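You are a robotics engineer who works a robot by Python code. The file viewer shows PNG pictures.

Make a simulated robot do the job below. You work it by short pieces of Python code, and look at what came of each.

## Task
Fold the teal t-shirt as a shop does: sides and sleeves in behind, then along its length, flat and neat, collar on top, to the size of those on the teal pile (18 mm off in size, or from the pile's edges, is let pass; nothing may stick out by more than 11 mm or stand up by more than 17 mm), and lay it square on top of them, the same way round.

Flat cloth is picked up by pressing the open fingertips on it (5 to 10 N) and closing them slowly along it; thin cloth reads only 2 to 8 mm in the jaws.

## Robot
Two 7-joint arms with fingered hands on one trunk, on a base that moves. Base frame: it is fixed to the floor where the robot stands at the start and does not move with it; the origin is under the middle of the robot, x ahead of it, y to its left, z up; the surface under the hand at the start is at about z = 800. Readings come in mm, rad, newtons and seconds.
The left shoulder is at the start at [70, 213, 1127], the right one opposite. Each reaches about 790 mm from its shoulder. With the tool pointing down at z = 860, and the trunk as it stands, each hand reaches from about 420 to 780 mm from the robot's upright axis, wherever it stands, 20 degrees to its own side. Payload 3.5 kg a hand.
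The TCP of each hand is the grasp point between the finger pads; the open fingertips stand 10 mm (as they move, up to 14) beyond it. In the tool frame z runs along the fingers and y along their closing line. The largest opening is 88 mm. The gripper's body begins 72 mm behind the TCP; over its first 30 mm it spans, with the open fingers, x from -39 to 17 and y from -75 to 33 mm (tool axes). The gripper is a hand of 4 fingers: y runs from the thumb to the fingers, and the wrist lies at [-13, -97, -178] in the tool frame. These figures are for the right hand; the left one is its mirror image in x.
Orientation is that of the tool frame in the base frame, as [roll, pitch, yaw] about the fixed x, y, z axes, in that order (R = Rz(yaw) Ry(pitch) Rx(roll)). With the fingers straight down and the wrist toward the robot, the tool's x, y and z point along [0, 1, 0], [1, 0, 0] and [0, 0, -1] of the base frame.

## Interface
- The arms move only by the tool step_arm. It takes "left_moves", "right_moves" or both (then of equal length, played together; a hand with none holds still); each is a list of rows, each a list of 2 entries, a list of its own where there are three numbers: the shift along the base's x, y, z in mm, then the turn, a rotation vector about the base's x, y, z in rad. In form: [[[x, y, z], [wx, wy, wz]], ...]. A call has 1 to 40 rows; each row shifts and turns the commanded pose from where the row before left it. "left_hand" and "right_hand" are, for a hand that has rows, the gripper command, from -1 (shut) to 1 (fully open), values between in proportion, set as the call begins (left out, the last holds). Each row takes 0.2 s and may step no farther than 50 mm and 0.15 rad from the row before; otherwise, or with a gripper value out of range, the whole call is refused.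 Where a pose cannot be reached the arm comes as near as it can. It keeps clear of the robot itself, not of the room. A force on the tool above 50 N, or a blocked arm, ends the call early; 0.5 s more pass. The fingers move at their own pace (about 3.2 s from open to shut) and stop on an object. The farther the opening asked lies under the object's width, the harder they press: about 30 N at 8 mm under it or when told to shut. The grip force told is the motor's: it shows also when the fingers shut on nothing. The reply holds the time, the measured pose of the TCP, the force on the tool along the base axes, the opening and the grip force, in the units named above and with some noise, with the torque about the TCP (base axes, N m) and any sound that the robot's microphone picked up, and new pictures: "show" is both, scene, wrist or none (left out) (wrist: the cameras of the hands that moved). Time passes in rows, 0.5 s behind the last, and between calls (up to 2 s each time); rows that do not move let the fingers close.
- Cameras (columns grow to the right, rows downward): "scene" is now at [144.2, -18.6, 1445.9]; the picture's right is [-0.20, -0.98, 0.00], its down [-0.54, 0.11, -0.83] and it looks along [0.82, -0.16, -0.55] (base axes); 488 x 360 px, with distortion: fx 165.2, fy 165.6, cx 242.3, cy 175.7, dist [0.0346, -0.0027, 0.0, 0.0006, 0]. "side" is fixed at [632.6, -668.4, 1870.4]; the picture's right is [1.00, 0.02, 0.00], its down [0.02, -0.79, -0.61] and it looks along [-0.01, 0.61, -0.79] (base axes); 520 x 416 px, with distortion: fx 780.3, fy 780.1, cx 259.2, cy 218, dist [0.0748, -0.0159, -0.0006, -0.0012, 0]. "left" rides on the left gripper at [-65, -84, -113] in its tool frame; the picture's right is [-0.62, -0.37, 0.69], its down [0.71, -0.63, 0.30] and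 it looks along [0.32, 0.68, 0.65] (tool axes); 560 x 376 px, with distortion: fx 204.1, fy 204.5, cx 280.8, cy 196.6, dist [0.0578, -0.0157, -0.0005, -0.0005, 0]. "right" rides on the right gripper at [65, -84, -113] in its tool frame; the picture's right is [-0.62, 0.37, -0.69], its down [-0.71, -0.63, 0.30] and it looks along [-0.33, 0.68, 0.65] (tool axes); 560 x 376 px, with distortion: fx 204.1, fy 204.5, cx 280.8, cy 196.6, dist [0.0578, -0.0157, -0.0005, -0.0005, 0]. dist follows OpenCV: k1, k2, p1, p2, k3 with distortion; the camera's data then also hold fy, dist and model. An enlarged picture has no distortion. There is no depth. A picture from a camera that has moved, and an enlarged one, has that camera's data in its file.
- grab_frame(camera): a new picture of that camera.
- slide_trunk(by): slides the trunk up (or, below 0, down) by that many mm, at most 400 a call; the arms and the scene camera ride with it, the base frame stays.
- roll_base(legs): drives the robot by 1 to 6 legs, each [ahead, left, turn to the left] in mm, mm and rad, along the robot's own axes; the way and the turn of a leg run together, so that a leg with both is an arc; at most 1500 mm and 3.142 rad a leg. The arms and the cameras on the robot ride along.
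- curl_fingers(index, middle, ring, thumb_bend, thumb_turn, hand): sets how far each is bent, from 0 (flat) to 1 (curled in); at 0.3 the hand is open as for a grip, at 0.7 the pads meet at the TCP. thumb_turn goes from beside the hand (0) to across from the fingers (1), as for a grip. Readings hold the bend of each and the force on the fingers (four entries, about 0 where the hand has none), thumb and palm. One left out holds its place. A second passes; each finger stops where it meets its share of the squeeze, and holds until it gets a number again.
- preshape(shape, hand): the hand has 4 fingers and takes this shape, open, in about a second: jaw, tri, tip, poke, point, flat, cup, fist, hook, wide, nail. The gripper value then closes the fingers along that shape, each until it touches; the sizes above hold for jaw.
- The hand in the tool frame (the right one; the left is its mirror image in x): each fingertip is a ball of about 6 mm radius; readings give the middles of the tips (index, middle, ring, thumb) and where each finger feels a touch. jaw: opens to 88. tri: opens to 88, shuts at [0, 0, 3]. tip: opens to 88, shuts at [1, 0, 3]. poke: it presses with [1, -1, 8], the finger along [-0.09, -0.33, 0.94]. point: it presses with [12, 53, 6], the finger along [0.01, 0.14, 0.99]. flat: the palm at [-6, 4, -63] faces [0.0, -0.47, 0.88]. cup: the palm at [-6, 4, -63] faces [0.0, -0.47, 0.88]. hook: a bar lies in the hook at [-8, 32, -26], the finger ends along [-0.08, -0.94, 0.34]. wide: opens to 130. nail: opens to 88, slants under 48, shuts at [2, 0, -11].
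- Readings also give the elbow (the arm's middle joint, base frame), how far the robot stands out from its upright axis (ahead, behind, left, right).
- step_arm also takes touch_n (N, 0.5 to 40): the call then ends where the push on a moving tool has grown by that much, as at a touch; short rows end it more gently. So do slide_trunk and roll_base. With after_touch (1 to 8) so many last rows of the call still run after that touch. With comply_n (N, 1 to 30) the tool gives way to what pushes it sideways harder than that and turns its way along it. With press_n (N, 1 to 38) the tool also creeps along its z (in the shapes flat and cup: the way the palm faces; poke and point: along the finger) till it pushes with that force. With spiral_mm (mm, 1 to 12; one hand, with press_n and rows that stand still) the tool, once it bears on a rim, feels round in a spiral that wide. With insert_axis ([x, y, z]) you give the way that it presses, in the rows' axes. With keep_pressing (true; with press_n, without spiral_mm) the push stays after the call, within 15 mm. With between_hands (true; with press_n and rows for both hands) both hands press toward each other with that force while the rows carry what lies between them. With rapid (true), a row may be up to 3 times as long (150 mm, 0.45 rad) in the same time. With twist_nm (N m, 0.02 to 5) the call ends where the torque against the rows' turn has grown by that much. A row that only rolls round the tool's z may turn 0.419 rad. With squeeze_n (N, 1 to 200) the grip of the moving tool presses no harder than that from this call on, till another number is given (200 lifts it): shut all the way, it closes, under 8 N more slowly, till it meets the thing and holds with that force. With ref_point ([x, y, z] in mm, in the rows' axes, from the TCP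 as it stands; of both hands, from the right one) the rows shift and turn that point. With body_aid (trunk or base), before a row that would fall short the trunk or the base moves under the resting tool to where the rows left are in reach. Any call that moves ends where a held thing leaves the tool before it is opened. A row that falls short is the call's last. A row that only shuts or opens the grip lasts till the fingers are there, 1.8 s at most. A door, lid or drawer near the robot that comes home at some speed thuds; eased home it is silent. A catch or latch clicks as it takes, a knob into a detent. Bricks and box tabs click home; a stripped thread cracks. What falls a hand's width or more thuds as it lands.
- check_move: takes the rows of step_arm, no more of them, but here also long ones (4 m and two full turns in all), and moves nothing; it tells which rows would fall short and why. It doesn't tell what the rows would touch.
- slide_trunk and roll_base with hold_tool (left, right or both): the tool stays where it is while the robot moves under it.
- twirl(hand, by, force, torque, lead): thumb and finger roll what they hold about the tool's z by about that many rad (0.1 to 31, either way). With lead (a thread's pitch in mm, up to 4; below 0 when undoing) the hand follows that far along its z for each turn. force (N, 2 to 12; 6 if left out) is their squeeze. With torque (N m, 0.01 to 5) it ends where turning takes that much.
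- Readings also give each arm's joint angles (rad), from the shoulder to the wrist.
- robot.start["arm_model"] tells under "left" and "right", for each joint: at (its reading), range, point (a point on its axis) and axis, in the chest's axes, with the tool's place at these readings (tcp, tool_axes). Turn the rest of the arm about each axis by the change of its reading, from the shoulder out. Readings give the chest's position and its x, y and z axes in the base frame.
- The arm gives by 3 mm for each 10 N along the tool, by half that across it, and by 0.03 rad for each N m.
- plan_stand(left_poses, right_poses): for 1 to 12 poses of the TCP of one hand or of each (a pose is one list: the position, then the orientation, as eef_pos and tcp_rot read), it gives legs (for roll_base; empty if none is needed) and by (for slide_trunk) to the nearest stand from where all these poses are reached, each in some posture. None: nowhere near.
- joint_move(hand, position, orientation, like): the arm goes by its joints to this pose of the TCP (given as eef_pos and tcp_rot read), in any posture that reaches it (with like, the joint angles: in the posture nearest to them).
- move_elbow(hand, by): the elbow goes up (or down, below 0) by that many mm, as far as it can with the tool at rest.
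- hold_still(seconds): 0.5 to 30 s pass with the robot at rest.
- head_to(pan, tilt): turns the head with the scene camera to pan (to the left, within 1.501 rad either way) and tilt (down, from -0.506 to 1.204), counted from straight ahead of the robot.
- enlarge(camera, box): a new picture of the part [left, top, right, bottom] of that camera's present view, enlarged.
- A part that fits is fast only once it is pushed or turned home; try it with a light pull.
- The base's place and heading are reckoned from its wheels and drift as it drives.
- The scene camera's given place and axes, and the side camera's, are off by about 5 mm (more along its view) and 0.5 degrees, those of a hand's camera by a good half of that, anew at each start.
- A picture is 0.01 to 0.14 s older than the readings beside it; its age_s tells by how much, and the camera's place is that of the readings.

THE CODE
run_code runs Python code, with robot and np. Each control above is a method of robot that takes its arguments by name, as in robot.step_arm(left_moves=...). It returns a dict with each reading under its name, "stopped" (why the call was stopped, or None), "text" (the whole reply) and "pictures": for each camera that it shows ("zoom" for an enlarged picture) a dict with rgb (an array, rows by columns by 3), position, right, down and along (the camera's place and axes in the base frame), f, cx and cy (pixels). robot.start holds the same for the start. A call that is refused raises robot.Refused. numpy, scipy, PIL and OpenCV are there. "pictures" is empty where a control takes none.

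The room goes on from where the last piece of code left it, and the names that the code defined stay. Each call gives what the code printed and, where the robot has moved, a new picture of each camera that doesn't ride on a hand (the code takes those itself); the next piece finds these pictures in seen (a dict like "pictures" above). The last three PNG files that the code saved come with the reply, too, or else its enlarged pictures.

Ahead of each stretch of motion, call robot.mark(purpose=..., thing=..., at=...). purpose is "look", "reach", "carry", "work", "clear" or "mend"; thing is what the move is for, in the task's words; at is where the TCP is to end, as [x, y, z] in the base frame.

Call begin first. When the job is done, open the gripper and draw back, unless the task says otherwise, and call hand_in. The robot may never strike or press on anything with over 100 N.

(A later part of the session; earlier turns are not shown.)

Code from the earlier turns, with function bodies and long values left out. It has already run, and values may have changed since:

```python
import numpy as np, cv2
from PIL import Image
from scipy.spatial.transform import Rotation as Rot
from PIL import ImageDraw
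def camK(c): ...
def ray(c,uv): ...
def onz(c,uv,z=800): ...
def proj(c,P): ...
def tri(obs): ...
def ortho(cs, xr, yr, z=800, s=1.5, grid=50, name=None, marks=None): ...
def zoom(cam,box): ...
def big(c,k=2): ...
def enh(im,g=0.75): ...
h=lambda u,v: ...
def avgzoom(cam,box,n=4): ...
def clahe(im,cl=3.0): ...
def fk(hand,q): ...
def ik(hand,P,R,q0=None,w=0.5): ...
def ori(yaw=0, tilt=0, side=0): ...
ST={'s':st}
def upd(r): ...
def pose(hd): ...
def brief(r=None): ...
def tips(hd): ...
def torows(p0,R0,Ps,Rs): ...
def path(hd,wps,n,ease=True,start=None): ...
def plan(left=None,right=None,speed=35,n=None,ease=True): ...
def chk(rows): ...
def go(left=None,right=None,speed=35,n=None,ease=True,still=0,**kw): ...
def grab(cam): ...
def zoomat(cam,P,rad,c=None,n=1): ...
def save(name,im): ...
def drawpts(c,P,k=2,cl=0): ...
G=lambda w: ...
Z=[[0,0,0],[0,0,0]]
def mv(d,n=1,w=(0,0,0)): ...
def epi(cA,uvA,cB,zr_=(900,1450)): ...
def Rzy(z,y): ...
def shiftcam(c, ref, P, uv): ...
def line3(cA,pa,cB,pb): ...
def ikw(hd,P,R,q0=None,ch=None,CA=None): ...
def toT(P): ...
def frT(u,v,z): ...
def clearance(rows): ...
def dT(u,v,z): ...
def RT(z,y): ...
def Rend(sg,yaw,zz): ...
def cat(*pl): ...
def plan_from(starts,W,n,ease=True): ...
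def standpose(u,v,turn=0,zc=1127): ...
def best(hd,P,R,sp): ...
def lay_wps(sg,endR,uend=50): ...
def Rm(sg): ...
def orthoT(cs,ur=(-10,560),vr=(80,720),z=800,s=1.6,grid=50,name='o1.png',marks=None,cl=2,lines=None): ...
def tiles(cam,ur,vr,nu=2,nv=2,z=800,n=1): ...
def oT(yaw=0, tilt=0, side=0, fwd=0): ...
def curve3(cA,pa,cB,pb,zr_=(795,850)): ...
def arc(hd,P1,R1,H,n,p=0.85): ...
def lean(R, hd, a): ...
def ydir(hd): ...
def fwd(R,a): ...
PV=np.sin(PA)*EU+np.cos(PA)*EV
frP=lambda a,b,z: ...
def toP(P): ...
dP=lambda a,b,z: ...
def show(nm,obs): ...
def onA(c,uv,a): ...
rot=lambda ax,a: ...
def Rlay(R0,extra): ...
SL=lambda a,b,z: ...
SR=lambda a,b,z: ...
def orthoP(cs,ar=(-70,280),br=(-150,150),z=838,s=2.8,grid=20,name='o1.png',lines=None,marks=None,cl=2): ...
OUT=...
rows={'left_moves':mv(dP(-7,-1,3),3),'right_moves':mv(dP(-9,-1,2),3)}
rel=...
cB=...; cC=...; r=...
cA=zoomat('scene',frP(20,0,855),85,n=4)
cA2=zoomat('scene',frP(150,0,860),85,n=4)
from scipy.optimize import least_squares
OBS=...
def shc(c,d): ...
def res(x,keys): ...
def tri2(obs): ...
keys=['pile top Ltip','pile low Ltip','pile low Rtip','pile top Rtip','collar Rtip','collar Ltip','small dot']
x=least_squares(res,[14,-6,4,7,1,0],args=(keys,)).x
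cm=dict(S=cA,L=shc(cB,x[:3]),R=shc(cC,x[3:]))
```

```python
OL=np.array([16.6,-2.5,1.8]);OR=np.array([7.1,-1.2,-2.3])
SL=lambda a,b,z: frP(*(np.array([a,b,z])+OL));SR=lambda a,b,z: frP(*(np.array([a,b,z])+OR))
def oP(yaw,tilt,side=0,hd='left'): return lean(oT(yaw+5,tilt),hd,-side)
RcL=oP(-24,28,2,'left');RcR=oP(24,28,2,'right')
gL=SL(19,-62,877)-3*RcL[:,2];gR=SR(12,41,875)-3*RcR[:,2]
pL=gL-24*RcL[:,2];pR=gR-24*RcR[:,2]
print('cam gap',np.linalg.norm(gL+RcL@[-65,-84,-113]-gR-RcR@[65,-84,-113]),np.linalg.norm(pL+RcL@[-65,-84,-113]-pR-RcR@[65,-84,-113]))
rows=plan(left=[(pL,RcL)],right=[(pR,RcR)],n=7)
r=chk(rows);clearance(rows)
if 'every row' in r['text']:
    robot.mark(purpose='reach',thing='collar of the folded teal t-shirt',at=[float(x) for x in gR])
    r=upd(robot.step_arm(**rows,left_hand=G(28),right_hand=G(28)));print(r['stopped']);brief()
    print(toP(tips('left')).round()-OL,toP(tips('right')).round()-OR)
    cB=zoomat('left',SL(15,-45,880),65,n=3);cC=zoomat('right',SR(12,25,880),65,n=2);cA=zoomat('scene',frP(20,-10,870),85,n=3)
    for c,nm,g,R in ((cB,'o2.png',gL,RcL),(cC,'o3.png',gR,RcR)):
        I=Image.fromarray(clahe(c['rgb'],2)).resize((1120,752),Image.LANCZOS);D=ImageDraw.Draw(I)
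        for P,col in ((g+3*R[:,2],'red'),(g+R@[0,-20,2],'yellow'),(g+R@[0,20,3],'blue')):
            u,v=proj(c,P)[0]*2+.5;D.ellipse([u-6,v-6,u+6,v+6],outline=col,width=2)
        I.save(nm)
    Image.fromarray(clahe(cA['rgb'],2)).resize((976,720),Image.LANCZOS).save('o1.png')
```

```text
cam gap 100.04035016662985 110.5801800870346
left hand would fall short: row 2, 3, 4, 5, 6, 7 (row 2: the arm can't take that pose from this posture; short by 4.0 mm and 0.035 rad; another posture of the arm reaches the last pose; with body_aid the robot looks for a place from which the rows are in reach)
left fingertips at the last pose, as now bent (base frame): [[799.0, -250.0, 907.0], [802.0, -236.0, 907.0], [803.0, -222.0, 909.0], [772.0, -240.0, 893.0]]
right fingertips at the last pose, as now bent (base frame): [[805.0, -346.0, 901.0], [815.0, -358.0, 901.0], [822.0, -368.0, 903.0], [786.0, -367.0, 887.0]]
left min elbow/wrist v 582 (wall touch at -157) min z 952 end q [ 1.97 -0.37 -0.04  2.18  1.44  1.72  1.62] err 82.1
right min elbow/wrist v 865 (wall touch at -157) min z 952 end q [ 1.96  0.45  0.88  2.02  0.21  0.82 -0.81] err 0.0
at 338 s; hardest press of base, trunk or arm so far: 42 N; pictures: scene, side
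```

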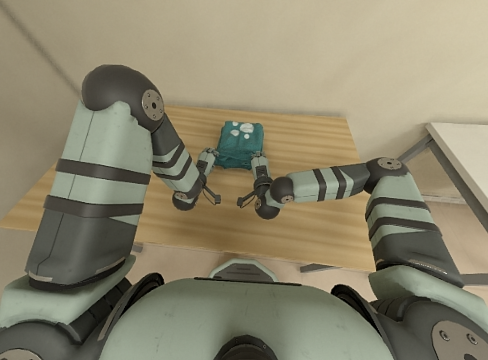

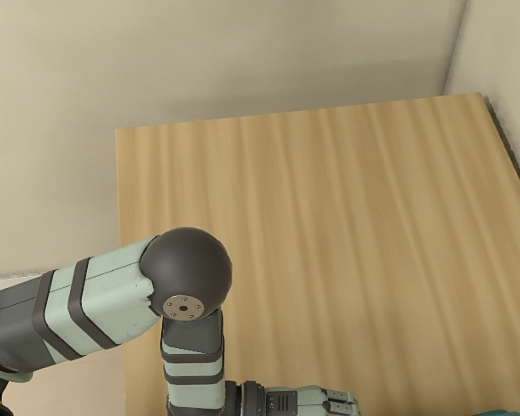

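```python
RL1=pose('left')[1];PL1=pose('left')[0];RR1=pose('right')[1];PR1=pose('right')[0]
RcL=oP(-20,28,2,'left');RcR=oP(20,28,2,'right')
gL=SL(19,-62,877)-3*RcL[:,2];gR=SR(12,41,875)-3*RcR[:,2]
pL=gL-24*RcL[:,2];pR=gR-24*RcR[:,2]
print('cam gap',np.linalg.norm(gL+RcL@[-65,-84,-113]-gR-RcR@[65,-84,-113]))
yl=RL1[:,1];ax=np.cross([0,0,1],yl);ax/=np.linalg.norm(ax)
Rv=rot(ax,17)@RL1;print(np.round(Rv[:,2],2))
rows=plan(left=[(PL1+dP(18,4,10),Rv),(pL,RcL)],right=[((PR1+pR)/2+dP(0,0,6),rot(PV,-10)@RR1),(pR,RcR)],n=9)
r=chk(rows);clearance(rows)
```

```text
cam gap 80.46073378832351
[ 0.49  0.11 -0.87]
left hand would fall short: row 4, 5, 6, 7, 8, 9 (row 4: the arm can't take that pose from this posture; short by 6.0 mm and 0.07 rad; another posture of the arm reaches the last pose; with body_aid the robot looks for a place from which the rows are in reach)
left fingertips at the last pose, as now bent (base frame): [[799.0, -250.0, 907.0], [801.0, -236.0, 907.0], [801.0, -222.0, 909.0], [771.0, -242.0, 893.0]]
right fingertips at the last pose, as now bent (base frame): [[805.0, -346.0, 901.0], [814.0, -358.0, 901.0], [821.0, -370.0, 903.0], [785.0, -366.0, 887.0]]
left min elbow/wrist v 616 (wall touch at -157) min z 954 end q [ 2.33 -0.23 -0.2   2.05 -0.66  0.81 -0.33] err 0.0
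right min elbow/wrist v 849 (wall touch at -157) min z 954 end q [ 1.41  0.61  1.57  2.02  0.54  0.98 -1.14] err 0.0
at 338 s; hardest press of base, trunk or arm so far: 42 N; pictures: scene, side
```

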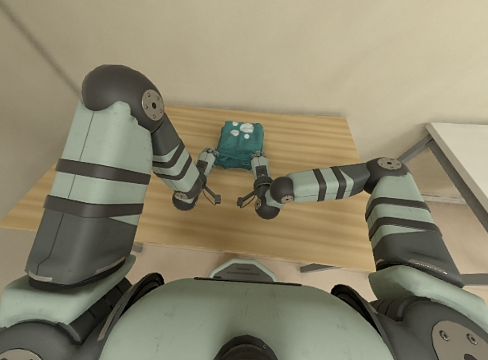

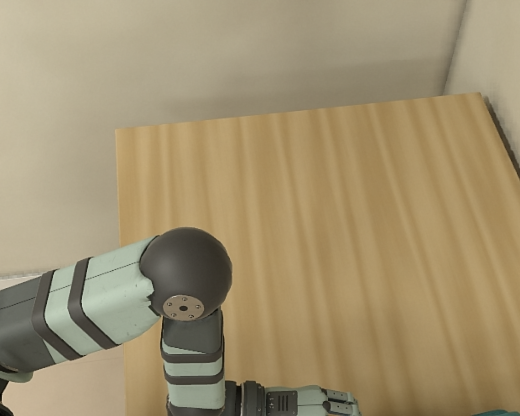

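```python
def test(W,n):
    rows=plan(left=W,n=n);t=robot.check_move(**rows)['text'];return t.split('\n')[0][:140]
for nm,W in (('tilt only',[(PL1,Rv)]),('fwd only',[(PL1+dP(30,0,0),RL1)]),('fwd+tilt',[(PL1+dP(25,0,10),Rv)]),('left+tilt',[(PL1+dP(20,-15,10),Rv)]),('right+tilt',[(PL1+dP(20,20,10),Rv)]),
             ('yaw+ tilt',[(PL1+dP(20,0,10),rot([0,0,1],6)@Rv)]),('yaw- tilt',[(PL1+dP(20,0,10),rot([0,0,1],-6)@Rv)]),('direct',[(pL,RcL)])):
    print(nm,[test(W,n) for n in (5,14)])
q0=np.array(ST['s']['left_joint angles'])
ch=np.array(ST['s']['chest position']);CA=np.array(ST['s']['chest axes']).T
for seed in ([2.1,0.45,0.45,2.05,-0.1,0.8,-0.6],[2.2,0.2,0.3,2.05,-0.1,0.8,-0.3]):
    q1,e,_=ikw('left',pL,RcL,seed);print(q1,e)
    for t in np.linspace(0,1,6):
        f=fk('left',q0+(q1-q0)*t);print('  ',(toP(CA@f[0]+ch)-OL).round())
```

```text
tilt only ["left hand would fall short: row 3, 4 (row 3: the arm would meet the robot's body; short by 0.0 mm and 0.052 rad; another posture of the arm ", 'every row is in reach']
fwd only ['every row is in reach', 'every row is in reach']
fwd+tilt ["left hand would fall short: row 3, 4, 5 (row 3: the arm can't take that pose from this posture; short by 6.0 mm and 0.07 rad; another postur", 'every row is in reach']
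left+tilt ["left hand would fall short: row 3, 4, 5 (row 3: the arm can't take that pose from this posture; short by 7.0 mm and 0.07 rad; another postur", 'every row is in reach']
right+tilt ['every row is in reach', 'every row is in reach']
yaw+ tilt ['every row is in reach', 'every row is in reach']
yaw- tilt ["left hand would fall short: row 3, 4, 5 (row 3: the arm can't take that pose from this posture; short by 6.0 mm and 0.07 rad; another postur", 'every row is in reach']
direct ["left hand would fall short: row 2, 3, 4, 5 (row 2: the arm can't take that pose from this posture; short by 10.0 mm and 0.07 rad; another po", "left hand would fall short: row 5, 6, 7, 8, 9, 10, 11, 12, 13 (row 5: the arm can't take that pose from this posture; short by 4.0 mm and 0."]
[ 2.23  0.47  0.39  2.07 -0.16  0.71 -0.81] 0.0
   [-44. -89. 891.]
   [ -30. -101.  876.]
   [ -21. -103.  866.]
   [-12. -95. 865.]
   [ -3. -82. 876.]
   [  8. -68. 900.]
[ 2.31  0.24  0.18  2.07 -0.33  0.73 -0.66] 0.0
   [-44. -89. 891.]
   [ -28. -103.  880.]
   [ -17. -106.  873.]
   [ -8. -99. 872.]
   [  0. -84. 881.]
   [  7. -66. 901.]
at 338 s; hardest press of base, trunk or arm so far: 42 N; pictures: scene, side
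```

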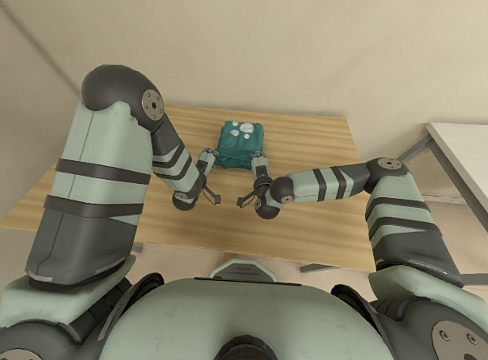

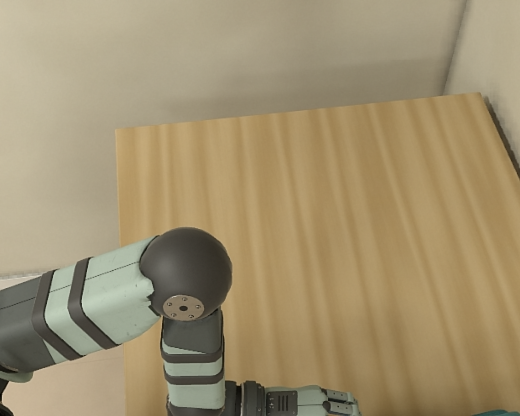

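```python
ok=None
for n in (9,11,14):
    rows=plan(left=[(PL1+dP(22,16,10),rot([0,0,1],3)@Rv),(pL,RcL)],right=[((PR1+pR)/2+dP(0,6,6),rot([0,0,1],4)@rot(PV,-10)@RR1),(pR,RcR)],n=n)
    r=robot.check_move(**rows);print(n,r['text'][:160])
    if 'every row' in r['text']: ok=rows;break
if ok:
    a,Ra=pose('left');b,Rb=pose('right');g=[]
    for (d1,w1),(d2,w2) in zip(ok['left_moves'],ok['right_moves']):
        a=a+d1;b=b+d2;Ra=Rot.from_rotvec(w1).as_matrix()@Ra;Rb=Rot.from_rotvec(w2).as_matrix()@Rb
        g.append(round(float(np.linalg.norm(a+Ra@[-65,-84,-113]-b-Rb@[65,-84,-113]))))
    print(g)
    if min(g)>45:
        robot.mark(purpose='reach',thing='collar of the folded teal t-shirt',at=[float(x) for x in gR])
        r=upd(robot.step_arm(**ok,left_hand=G(28),right_hand=G(28)));print(r['stopped']);brief()
        print(toP(tips('left')).round()-OL,toP(tips('right')).round()-OR)
        cB=zoomat('left',SL(15,-45,880),65,n=3);cC=zoomat('right',SR(12,25,880),65,n=2);cA=zoomat('scene',frP(20,-10,870),85,n=3)
        for c,nm,g,R in ((cB,'o2.png',gL,RcL),(cC,'o3.png',gR,RcR)):
            I=Image.fromarray(clahe(c['rgb'],2)).resize((1120,752),Image.LANCZOS);D=ImageDraw.Draw(I)
            for P,col in ((g+3*R[:,2],'red'),(g+R@[0,-20,2],'yellow'),(g+R@[0,20,3],'blue')):
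                u,v=proj(c,P)[0]*2+.5;D.ellipse([u-6,v-6,u+6,v+6],outline=col,width=2)
            I.save(nm)
        Image.fromarray(clahe(cA['rgb'],2)).resize((976,720),Image.LANCZOS).save('o1.png')
```

```text
9 every row is in reach
left fingertips at the last pose, as now bent (base frame): [[799.0, -250.0, 907.0], [801.0, -236.0, 907.0], [801.0, -222.0, 909.0], [771.
[73, 69, 64, 59, 57, 67, 76, 84, 90]
None
left [ 784.6 -244.1  902.4] z [ 0.46 -0.09 -0.88] y [ 0.88 -0.1   0.47] F [0.1, -0.4, 1.1] w 30.4 gf 0.0 ff [0.0, 0.0, 0.0, 0.0, 0.0, 0.1] q [2.344, -0.021, -0.04, 2.07, -0.536, 0.773, -0.492]
right [ 795.3 -359.   897. ] z [ 0.37  0.29 -0.88] y [0.73 0.5  0.47] F [-0.1, -0.1, 0.2] w 30.4 gf 0.0 ff [0.1, 0.1, 0.0, 0.0, 0.1, 0.0] q [1.684, 0.548, 1.265, 2.033, 0.501, 0.949, -0.892]
t 340.3 base [267.8, -483.5, 0.242] chest [268.9, -482.9, 1096.2]
[[ 25.4 -54.5 907.2]
 [ 29.4 -68.5 908.2]
 [ 33.4 -81.5 909.2]
 [ -8.6 -72.5 889.2]] [[ 16.9  35.2 906.3]
 [ 21.9  49.2 906.3]
 [ 26.9  61.2 907.3]
 [-16.1  52.2 888.3]]
at 340 s; hardest press of base, trunk or arm so far: 42 N; pictures: scene, side, o2.png, o3.png, o1.png
```

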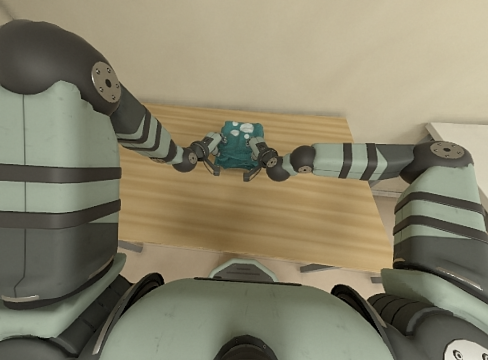

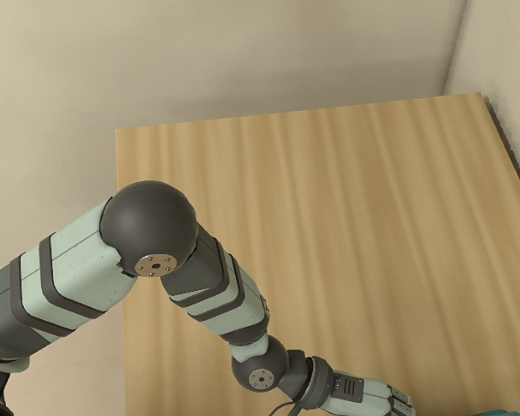

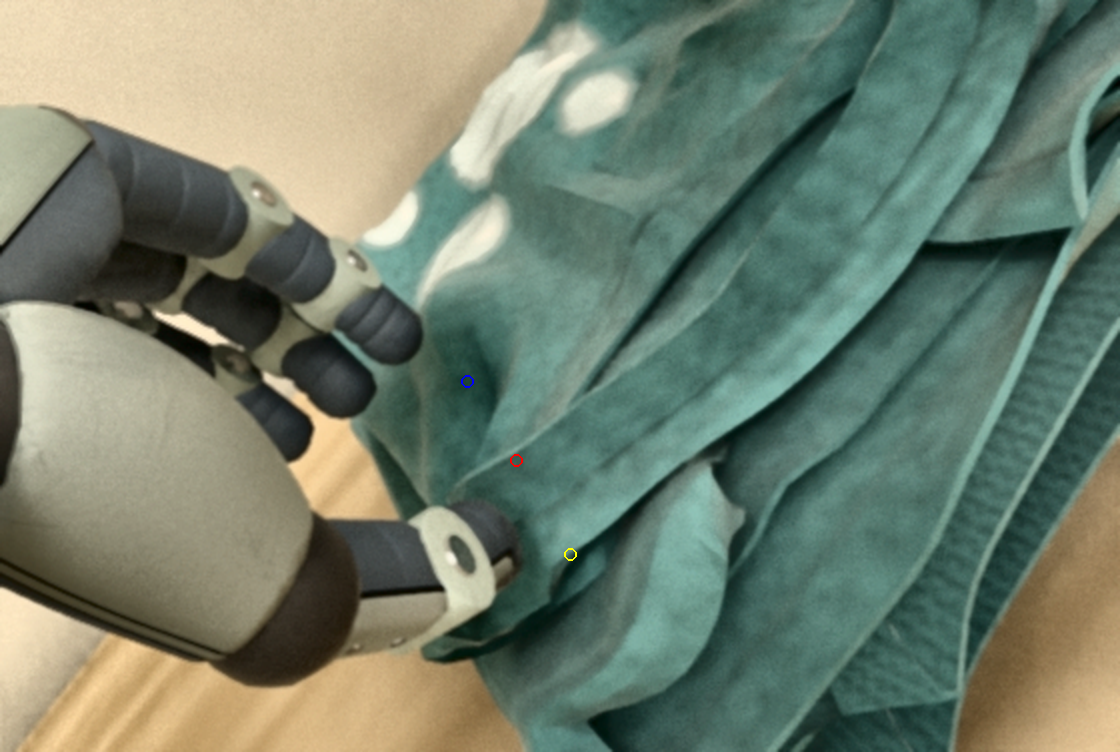

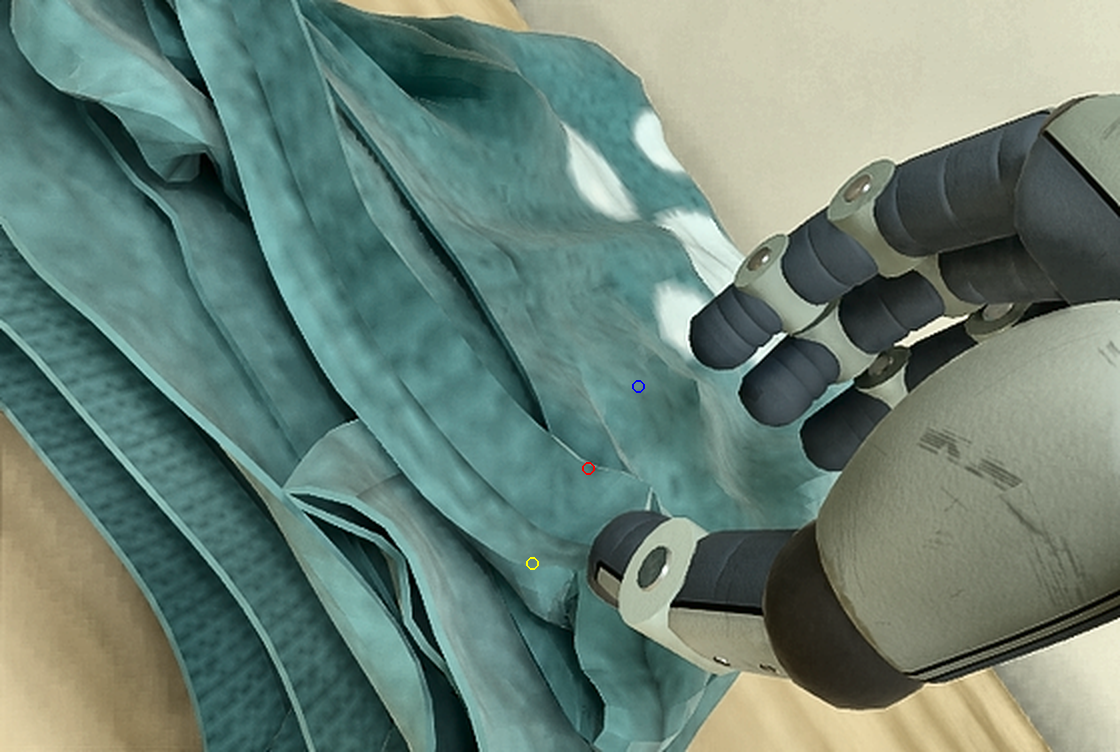

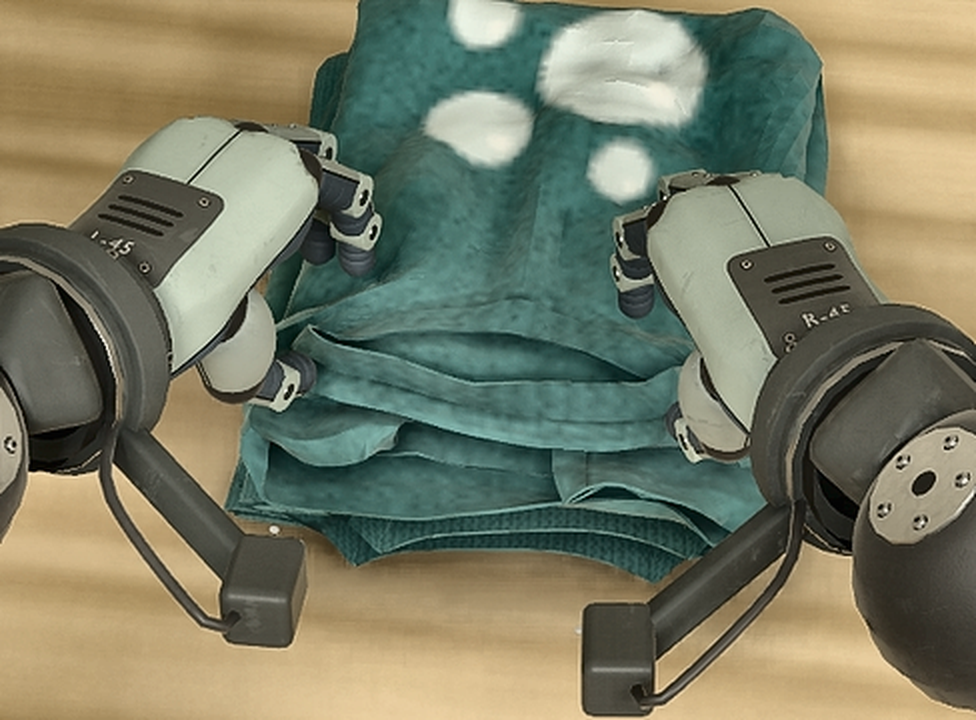

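```python
gL=SL(17,-63,874)-3*RcL[:,2];gR=SR(10,43,872)-3*RcR[:,2]
rows=plan(left=[(gL,RcL)],right=[(gR,RcR)],n=4)
r=chk(rows)
if 'every row' in r['text']:
    r=upd(robot.step_arm(**rows));print(r['stopped']);brief()
    cB=zoomat('left',SL(15,-50,875),55,n=3);cC=zoomat('right',SR(12,30,875),55,n=2)
    Image.fromarray(clahe(cB['rgb'],2)).resize((1120,752),Image.LANCZOS).save('o2.png')
    Image.fromarray(clahe(cC['rgb'],2)).resize((1120,752),Image.LANCZOS).save('o3.png')
```

```text
every row is in reach
left fingertips at the last pose, as now bent (base frame): [[812.0, -251.0, 886.0], [812.0, -237.0, 885.0], [814.0, -223.0, 887.0], [775.0, -243.0, 867.0]]
right fingertips at the last pose, as now bent (base frame): [[816.0, -340.0, 879.0], [825.0, -352.0, 879.0], [832.0, -363.0, 881.0], [789.0, -364.0, 861.0]]
None
left [ 792.7 -244.8  878.1] z [ 0.46 -0.08 -0.88] y [ 0.88 -0.09  0.47] F [0.4, -0.3, 1.2] w 30.4 gf 0.0 ff [0.0, 0.0, 0.1, 0.1, 0.1, 0.0] q [2.258, -0.026, -0.026, 2.014, -0.515, 0.81, -0.482]
right [ 802.8 -354.3  871.6] z [ 0.37  0.29 -0.88] y [0.73 0.5  0.47] F [0.0, 0.0, 0.5] w 30.4 gf 0.1 ff [0.0, 0.0, 0.0, 0.1, 0.0, 0.0] q [1.655, 0.522, 1.178, 1.976, 0.326, 0.949, -1.0]
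t 341.6 base [267.8, -483.5, 0.242] chest [268.9, -482.7, 1096.2]
at 342 s; hardest press of base, trunk or arm so far: 42 N; pictures: scene, side, o2.png, o3.png
```

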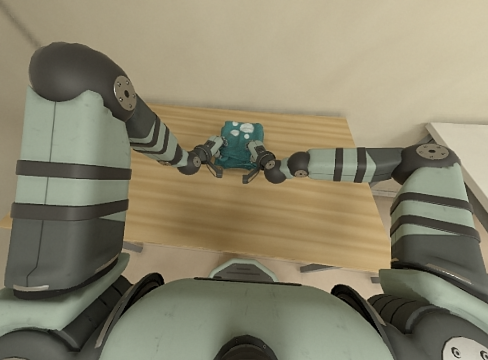

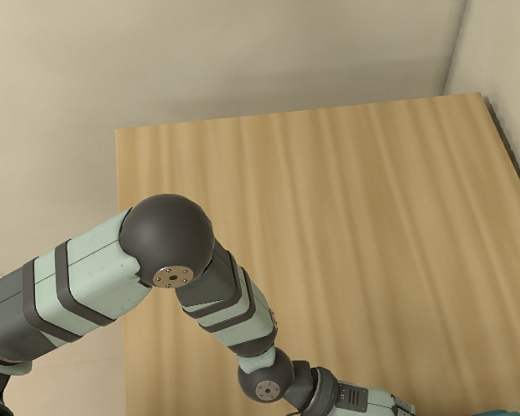

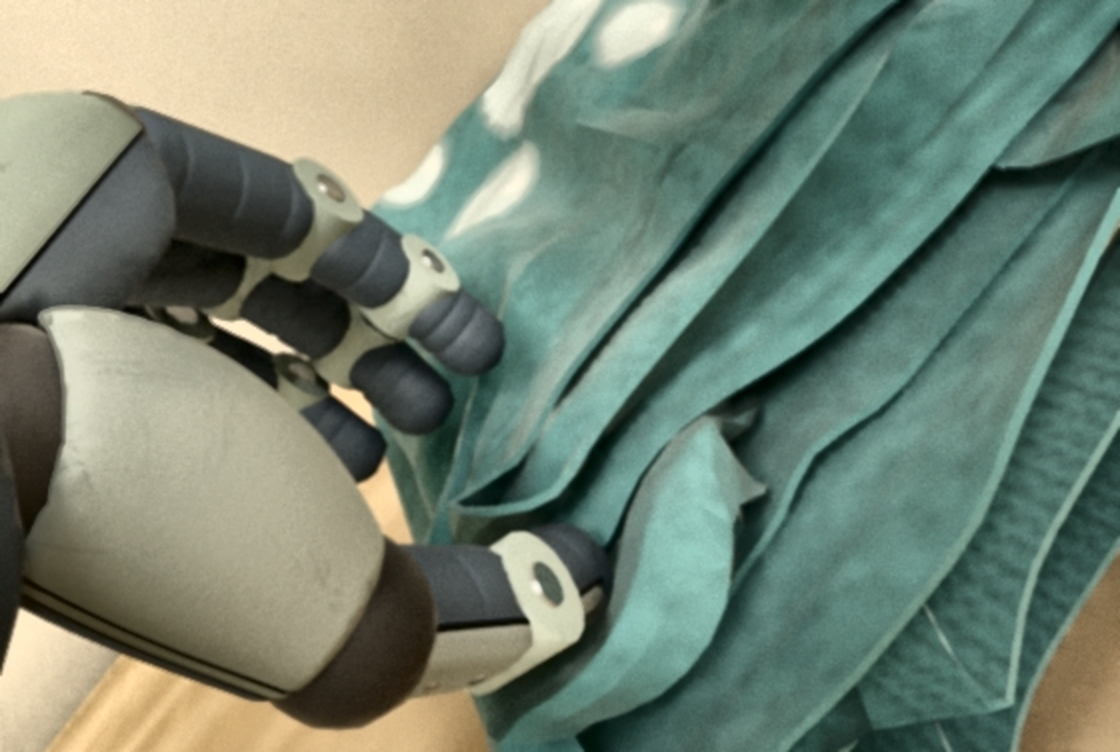

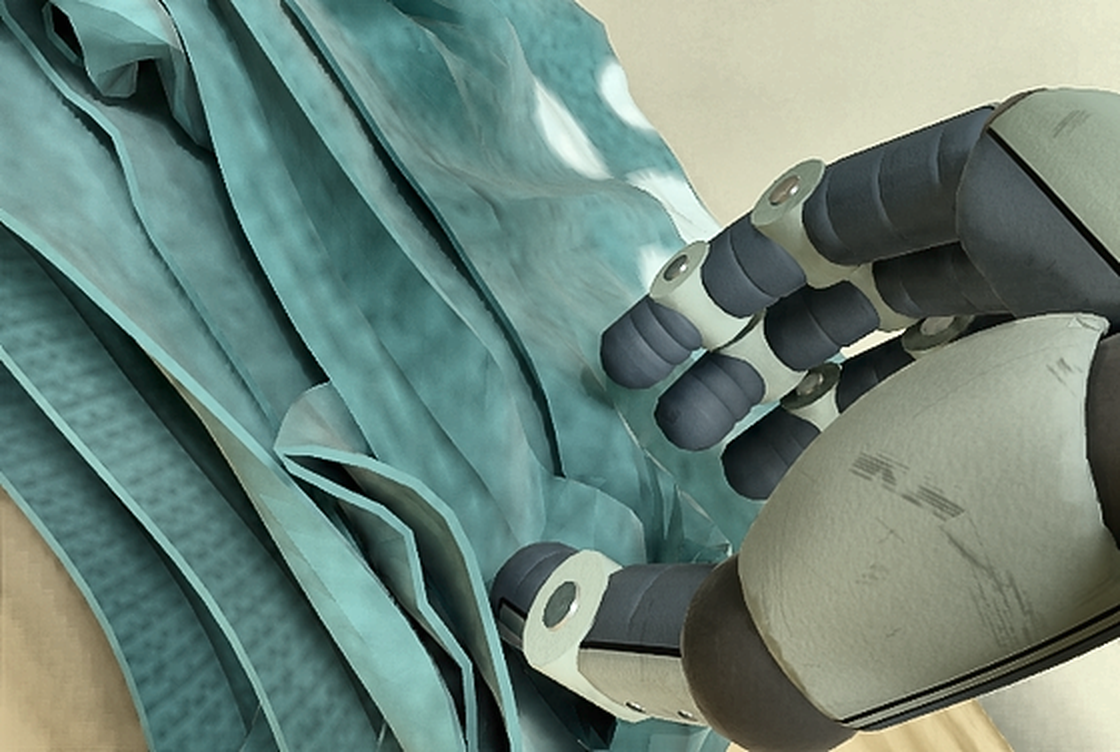

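```python
r=upd(robot.step_arm(left_moves=mv(-5*RcL[:,1],5)+[Z]*2,right_moves=mv(-8*RcR[:,1],5)+[Z]*2,left_hand=-1,right_hand=-1));print(r['stopped']);brief()
cB=zoomat('left',SL(10,-50,872),55,n=3);cC=zoomat('right',SR(5,30,870),55,n=2);cA=zoomat('scene',frP(20,-10,870),85,n=3)
Image.fromarray(clahe(cB['rgb'],2)).resize((1120,752),Image.LANCZOS).save('o2.png')
Image.fromarray(clahe(cC['rgb'],2)).resize((1120,752),Image.LANCZOS).save('o3.png')
Image.fromarray(clahe(cA['rgb'],2)).resize((976,720),Image.LANCZOS).save('o1.png')
print(toP(tips('left')).round()-OL,toP(tips('right')).round()-OR)
```

```text
None
left [ 788.2 -243.9  876.1] z [ 0.46 -0.08 -0.88] y [ 0.88 -0.09  0.47] F [0.2, -0.4, 1.4] w 0.0 gf 10.0 ff [0.0, 0.0, 0.0, 0.0, 0.1, 0.0] q [2.253, -0.023, -0.033, 2.026, -0.536, 0.822, -0.503]
right [ 797.1 -358.4  868.8] z [ 0.37  0.29 -0.88] y [0.73 0.5  0.47] F [0.2, 0.3, 0.9] w 0.0 gf 0.0 ff [0.0, 0.0, 0.0, 0.1, 0.0, 0.0] q [1.653, 0.532, 1.161, 2.0, 0.304, 0.969, -1.011]
t 343.5 base [267.8, -483.5, 0.242] chest [268.8, -482.8, 1096.2]
[[ 12.4 -59.5 873.2]
 [ 17.4 -74.5 870.2]
 [ 19.4 -88.5 873.2]
 [  5.4 -68.5 866.2]] [[  2.9  41.2 869.3]
 [  8.9  54.2 868.3]
 [ 10.9  69.2 869.3]
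 [ -4.1  48.2 864.3]]
at 346 s; hardest press of base, trunk or arm so far: 42 N; pictures: scene, side, o2.png, o3.png, o1.png
```

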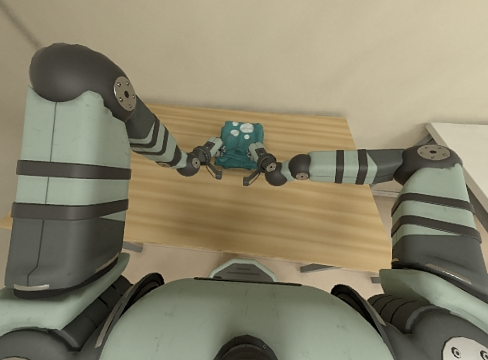

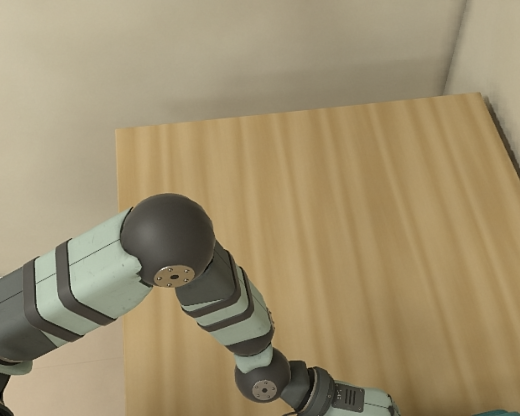

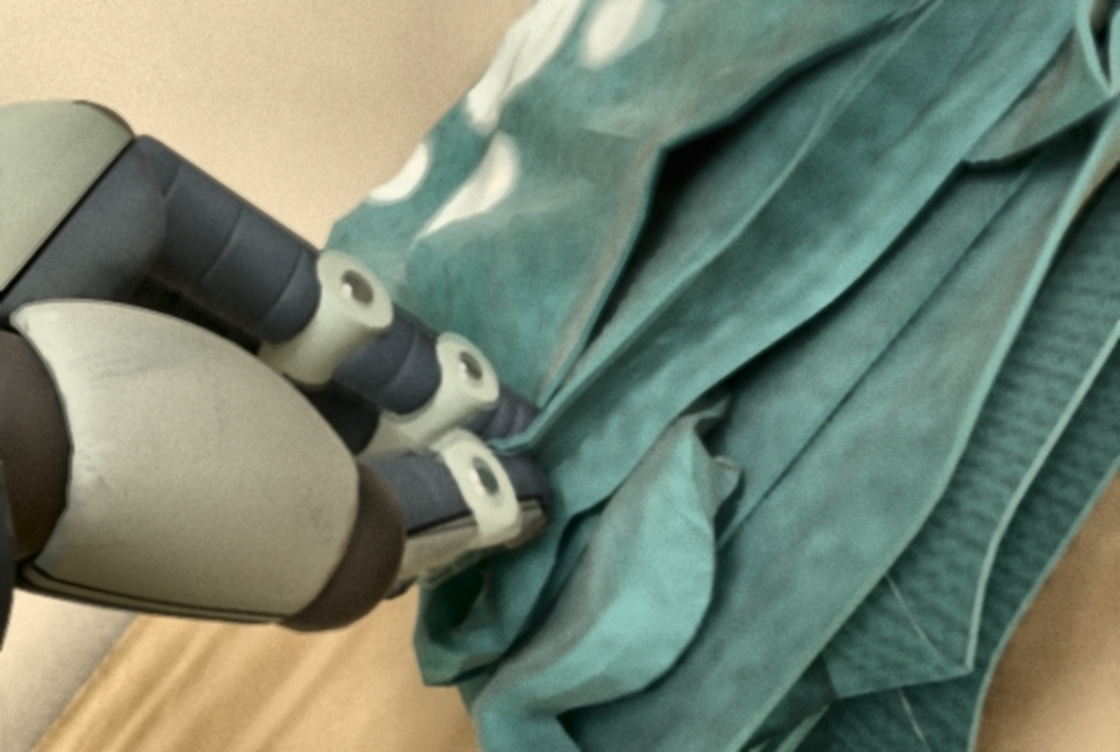

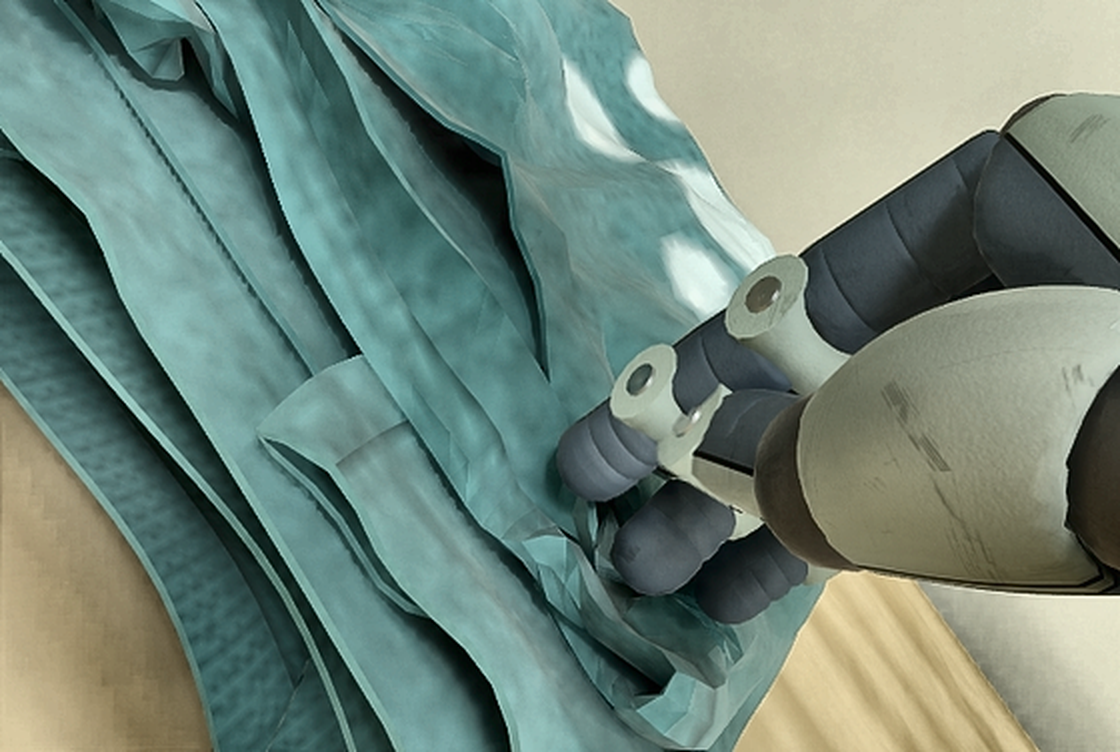

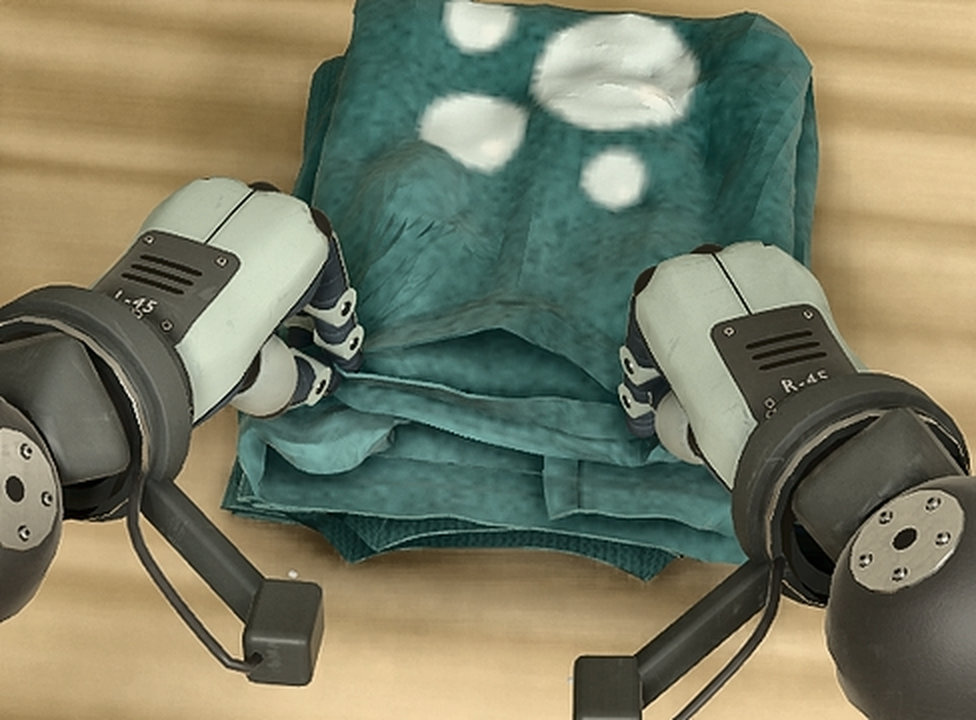

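```python
robot.mark(purpose='work',thing='collar of the folded teal t-shirt (draw it flat)',at=[float(x) for x in SR(-26,50,868)])
PL,RL_=pose('left');PR,RR_=pose('right')
rows=plan(left=[(PL+dP(-27,8,-3),rot(PV,8)@RL_)],right=[(PR+dP(-27,5,-1),RR_)],n=7)
r=chk(rows)
if 'every row' in r['text']:
    r=upd(robot.step_arm(**rows));print(r['stopped']);brief()
    cB=zoomat('left',SL(-5,-40,868),65,n=3);cC=zoomat('right',SR(-10,30,866),65,n=2)
    Image.fromarray(clahe(cB['rgb'],2)).resize((1120,752),Image.LANCZOS).save('o2.png')
    Image.fromarray(clahe(cC['rgb'],2)).resize((1120,752),Image.LANCZOS).save('o3.png')
    cs=tiles('scene',(280,620),(620,880),2,2,845,3)
    orthoP(cs,z=862,name='o1.png',lines=OUT)
    print(toP(tips('left')).round()-OL,toP(tips('right')).round()-OR)
```

```text
every row is in reach
left fingertips at the last pose, as now bent (base frame): [[766.0, -263.0, 871.0], [766.0, -249.0, 869.0], [766.0, -234.0, 873.0], [761.0, -257.0, 867.0]]
right fingertips at the last pose, as now bent (base frame): [[768.0, -366.0, 864.0], [773.0, -380.0, 864.0], [786.0, -390.0, 865.0], [782.0, -366.0, 876.0]]
None
left [ 764.1 -258.   873. ] z [ 0.57 -0.05 -0.82] y [ 0.81 -0.11  0.58] F [0.8, -0.3, 1.8] w 0.0 gf 30.3 ff [0.1, 0.1, 0.0, 0.0, 0.0, 0.0] q [2.15, -0.061, -0.108, 2.126, -0.916, 1.086, -0.869]
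right [ 772.8 -370.   867.3] z [ 0.37  0.29 -0.88] y [0.73 0.49 0.47] F [0.2, 0.1, 0.2] w 0.0 gf 30.4 ff [0.1, 0.0, 0.0, 0.1, 0.0, 0.0] q [1.658, 0.562, 1.141, 2.105, 0.305, 1.045, -0.995]
t 348.4 base [267.8, -483.5, 0.242] chest [268.8, -482.9, 1096.2]
[[-13.6 -52.5 870.2]
 [-10.6 -66.5 868.2]
 [ -7.6 -80.5 871.2]
 [-18.6 -59.5 865.2]] [[-28.1  47.2 867.3]
 [-26.1  61.2 866.3]
 [-16.1  74.2 867.3]
 [-13.1  50.2 878.3]]
at 354 s; hardest press of base, trunk or arm so far: 42 N; pictures: scene, side, o2.png, o3.png, o1.png
```

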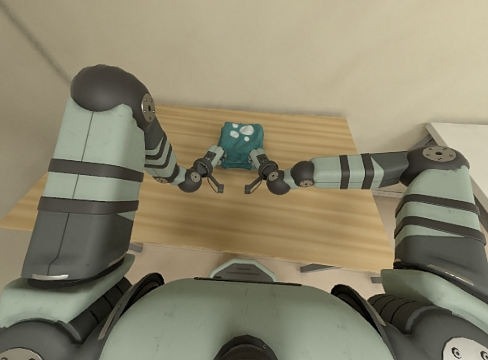

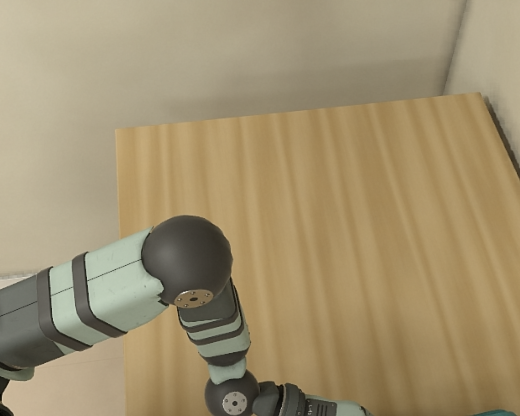

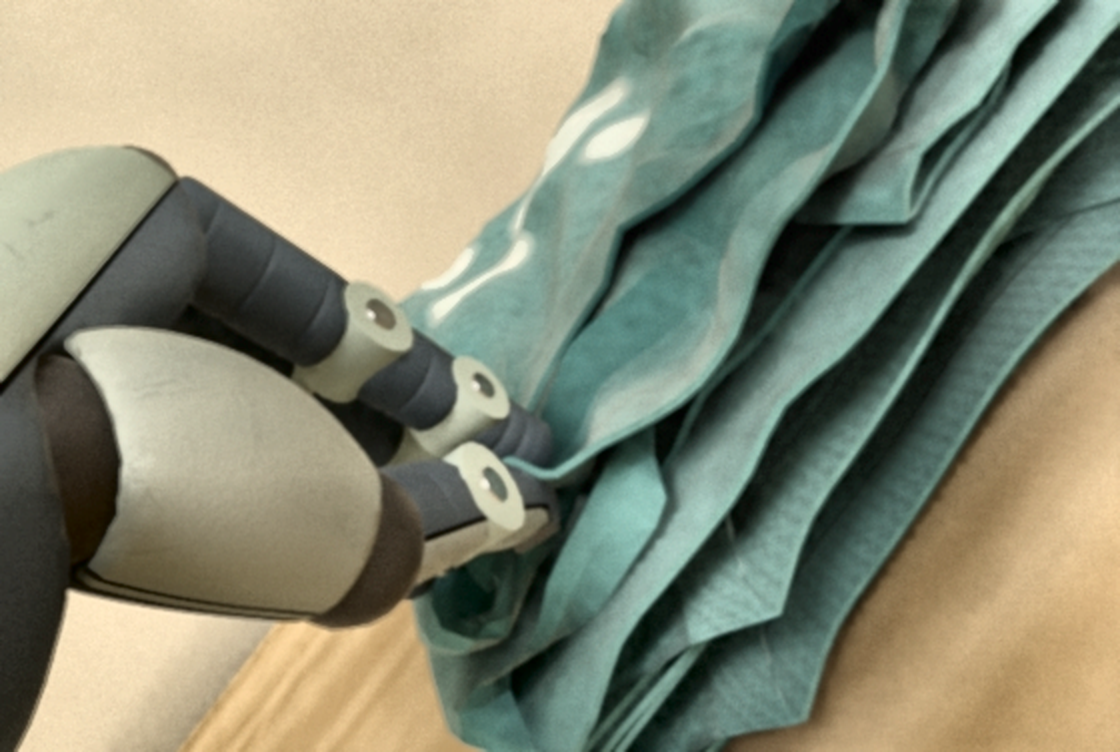

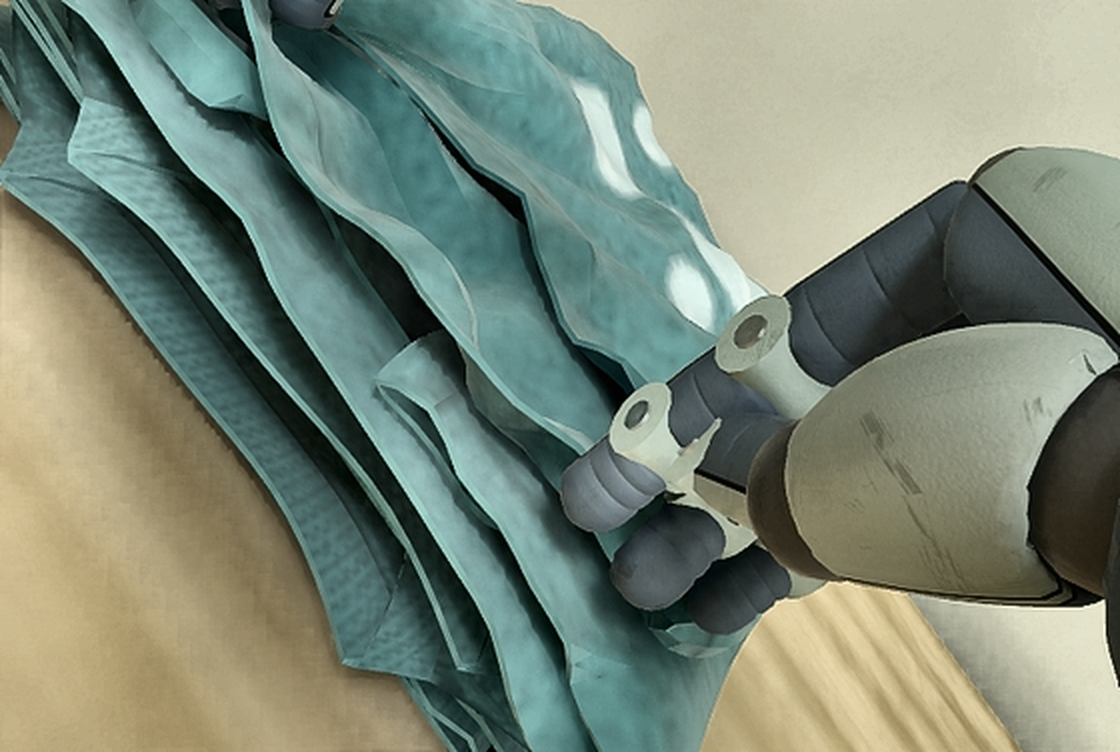

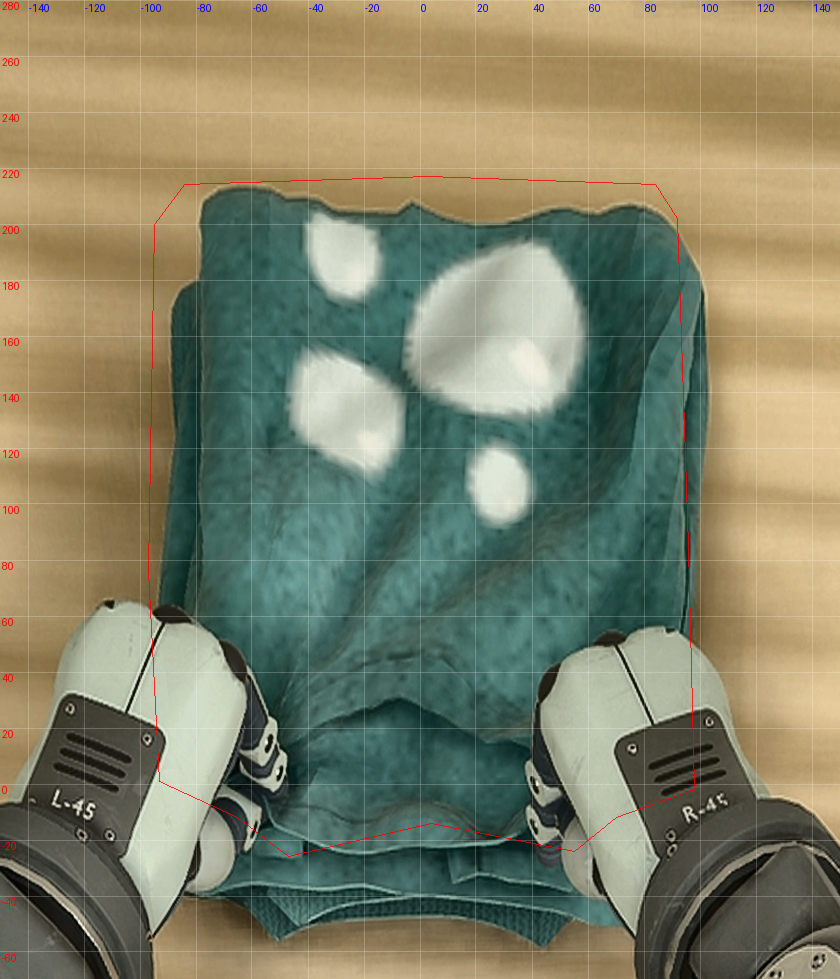

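```python
robot.mark(purpose='clear',thing='collar of the folded teal t-shirt',at=[float(x) for x in SR(-30,120,940)])
rows={'left_moves':mv(dP(-7,0,6),3)+mv(dP(-16,0,8),3),'right_moves':mv(dP(-6,0,10),3)+mv(dP(-6,0,14),3)}
r=chk(rows);assert 'every row' in r['text']
r=upd(robot.step_arm(**rows,left_hand=G(16)));print(r['stopped'])
rows=plan(left=[(SL(-10,-125,945),oP(-22,12,3,'left'))],right=[(SR(-10,125,945),oP(22,12,3,'right'))],n=8)
r=chk(rows);clearance(rows)
if 'every row' in r['text']:
    r=upd(robot.step_arm(**rows,right_hand=G(16)));print(r['stopped']);brief()
    cB=zoomat('left',SL(70,0,860),140,n=4);cC=zoomat('right',SR(70,0,860),140,n=3)
    Image.fromarray(clahe(cB['rgb'],2)).resize((1120,752),Image.LANCZOS).save('o2.png')
    Image.fromarray(clahe(cC['rgb'],2)).resize((1120,752),Image.LANCZOS).save('o3.png')
    cs=tiles('scene',(280,620),(620,880),2,2,845,3)
    orthoP(cs,z=862,name='o1.png',lines=OUT)
```

```text
every row is in reach
left fingertips at the last pose, as now bent (base frame): [[744.0, -269.0, 886.0], [744.0, -255.0, 883.0], [743.0, -240.0, 887.0], [738.0, -263.0, 881.0]]
right fingertips at the last pose, as now bent (base frame): [[756.0, -370.0, 889.0], [761.0, -383.0, 888.0], [775.0, -393.0, 889.0], [771.0, -369.0, 900.0]]
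None
every row is in reach
left fingertips at the last pose, as now bent (base frame): [[766.0, -199.0, 947.0], [769.0, -185.0, 947.0], [770.0, -171.0, 949.0], [738.0, -190.0, 942.0]]
right fingertips at the last pose, as now bent (base frame): [[801.0, -431.0, 943.0], [808.0, -447.0, 943.0], [820.0, -455.0, 941.0], [811.0, -434.0, 946.0]]
left min elbow/wrist v 562 (wall touch at -157) min z 988 end q [ 2.54 -0.12 -0.31  2.01 -0.67  0.24 -0.33] err 0.0
right min elbow/wrist v 895 (wall touch at -157) min z 1010 end q [ 1.88  0.74  1.38  2.01  0.9   0.41 -0.75] err 0.0
None
left [ 753.1 -192.9  946.4] z [ 0.2  -0.08 -0.98] y [ 0.97 -0.13  0.21] F [-0.2, -0.2, 0.6] w 18.7 gf 0.0 ff [0.0, 0.0, 0.0, 0.0, 0.0, 0.1] q [2.552, -0.098, -0.286, 2.026, -0.642, 0.243, -0.344]
right [ 803.9 -437.8  943.4] z [ 0.14  0.17 -0.98] y [0.79 0.57 0.21] F [-0.1, -0.1, 0.1] w 16.1 gf 0.2 ff [0.1, 0.0, 0.1, 0.0, 0.1, 0.0] q [1.869, 0.745, 1.41, 2.026, 0.916, 0.421, -0.74]
t 359.5 base [267.8, -483.5, 0.242] chest [268.7, -483.1, 1096.1]
at 360 s; hardest press of base, trunk or arm so far: 42 N; pictures: scene, side, o2.png, o3.png, o1.png
```

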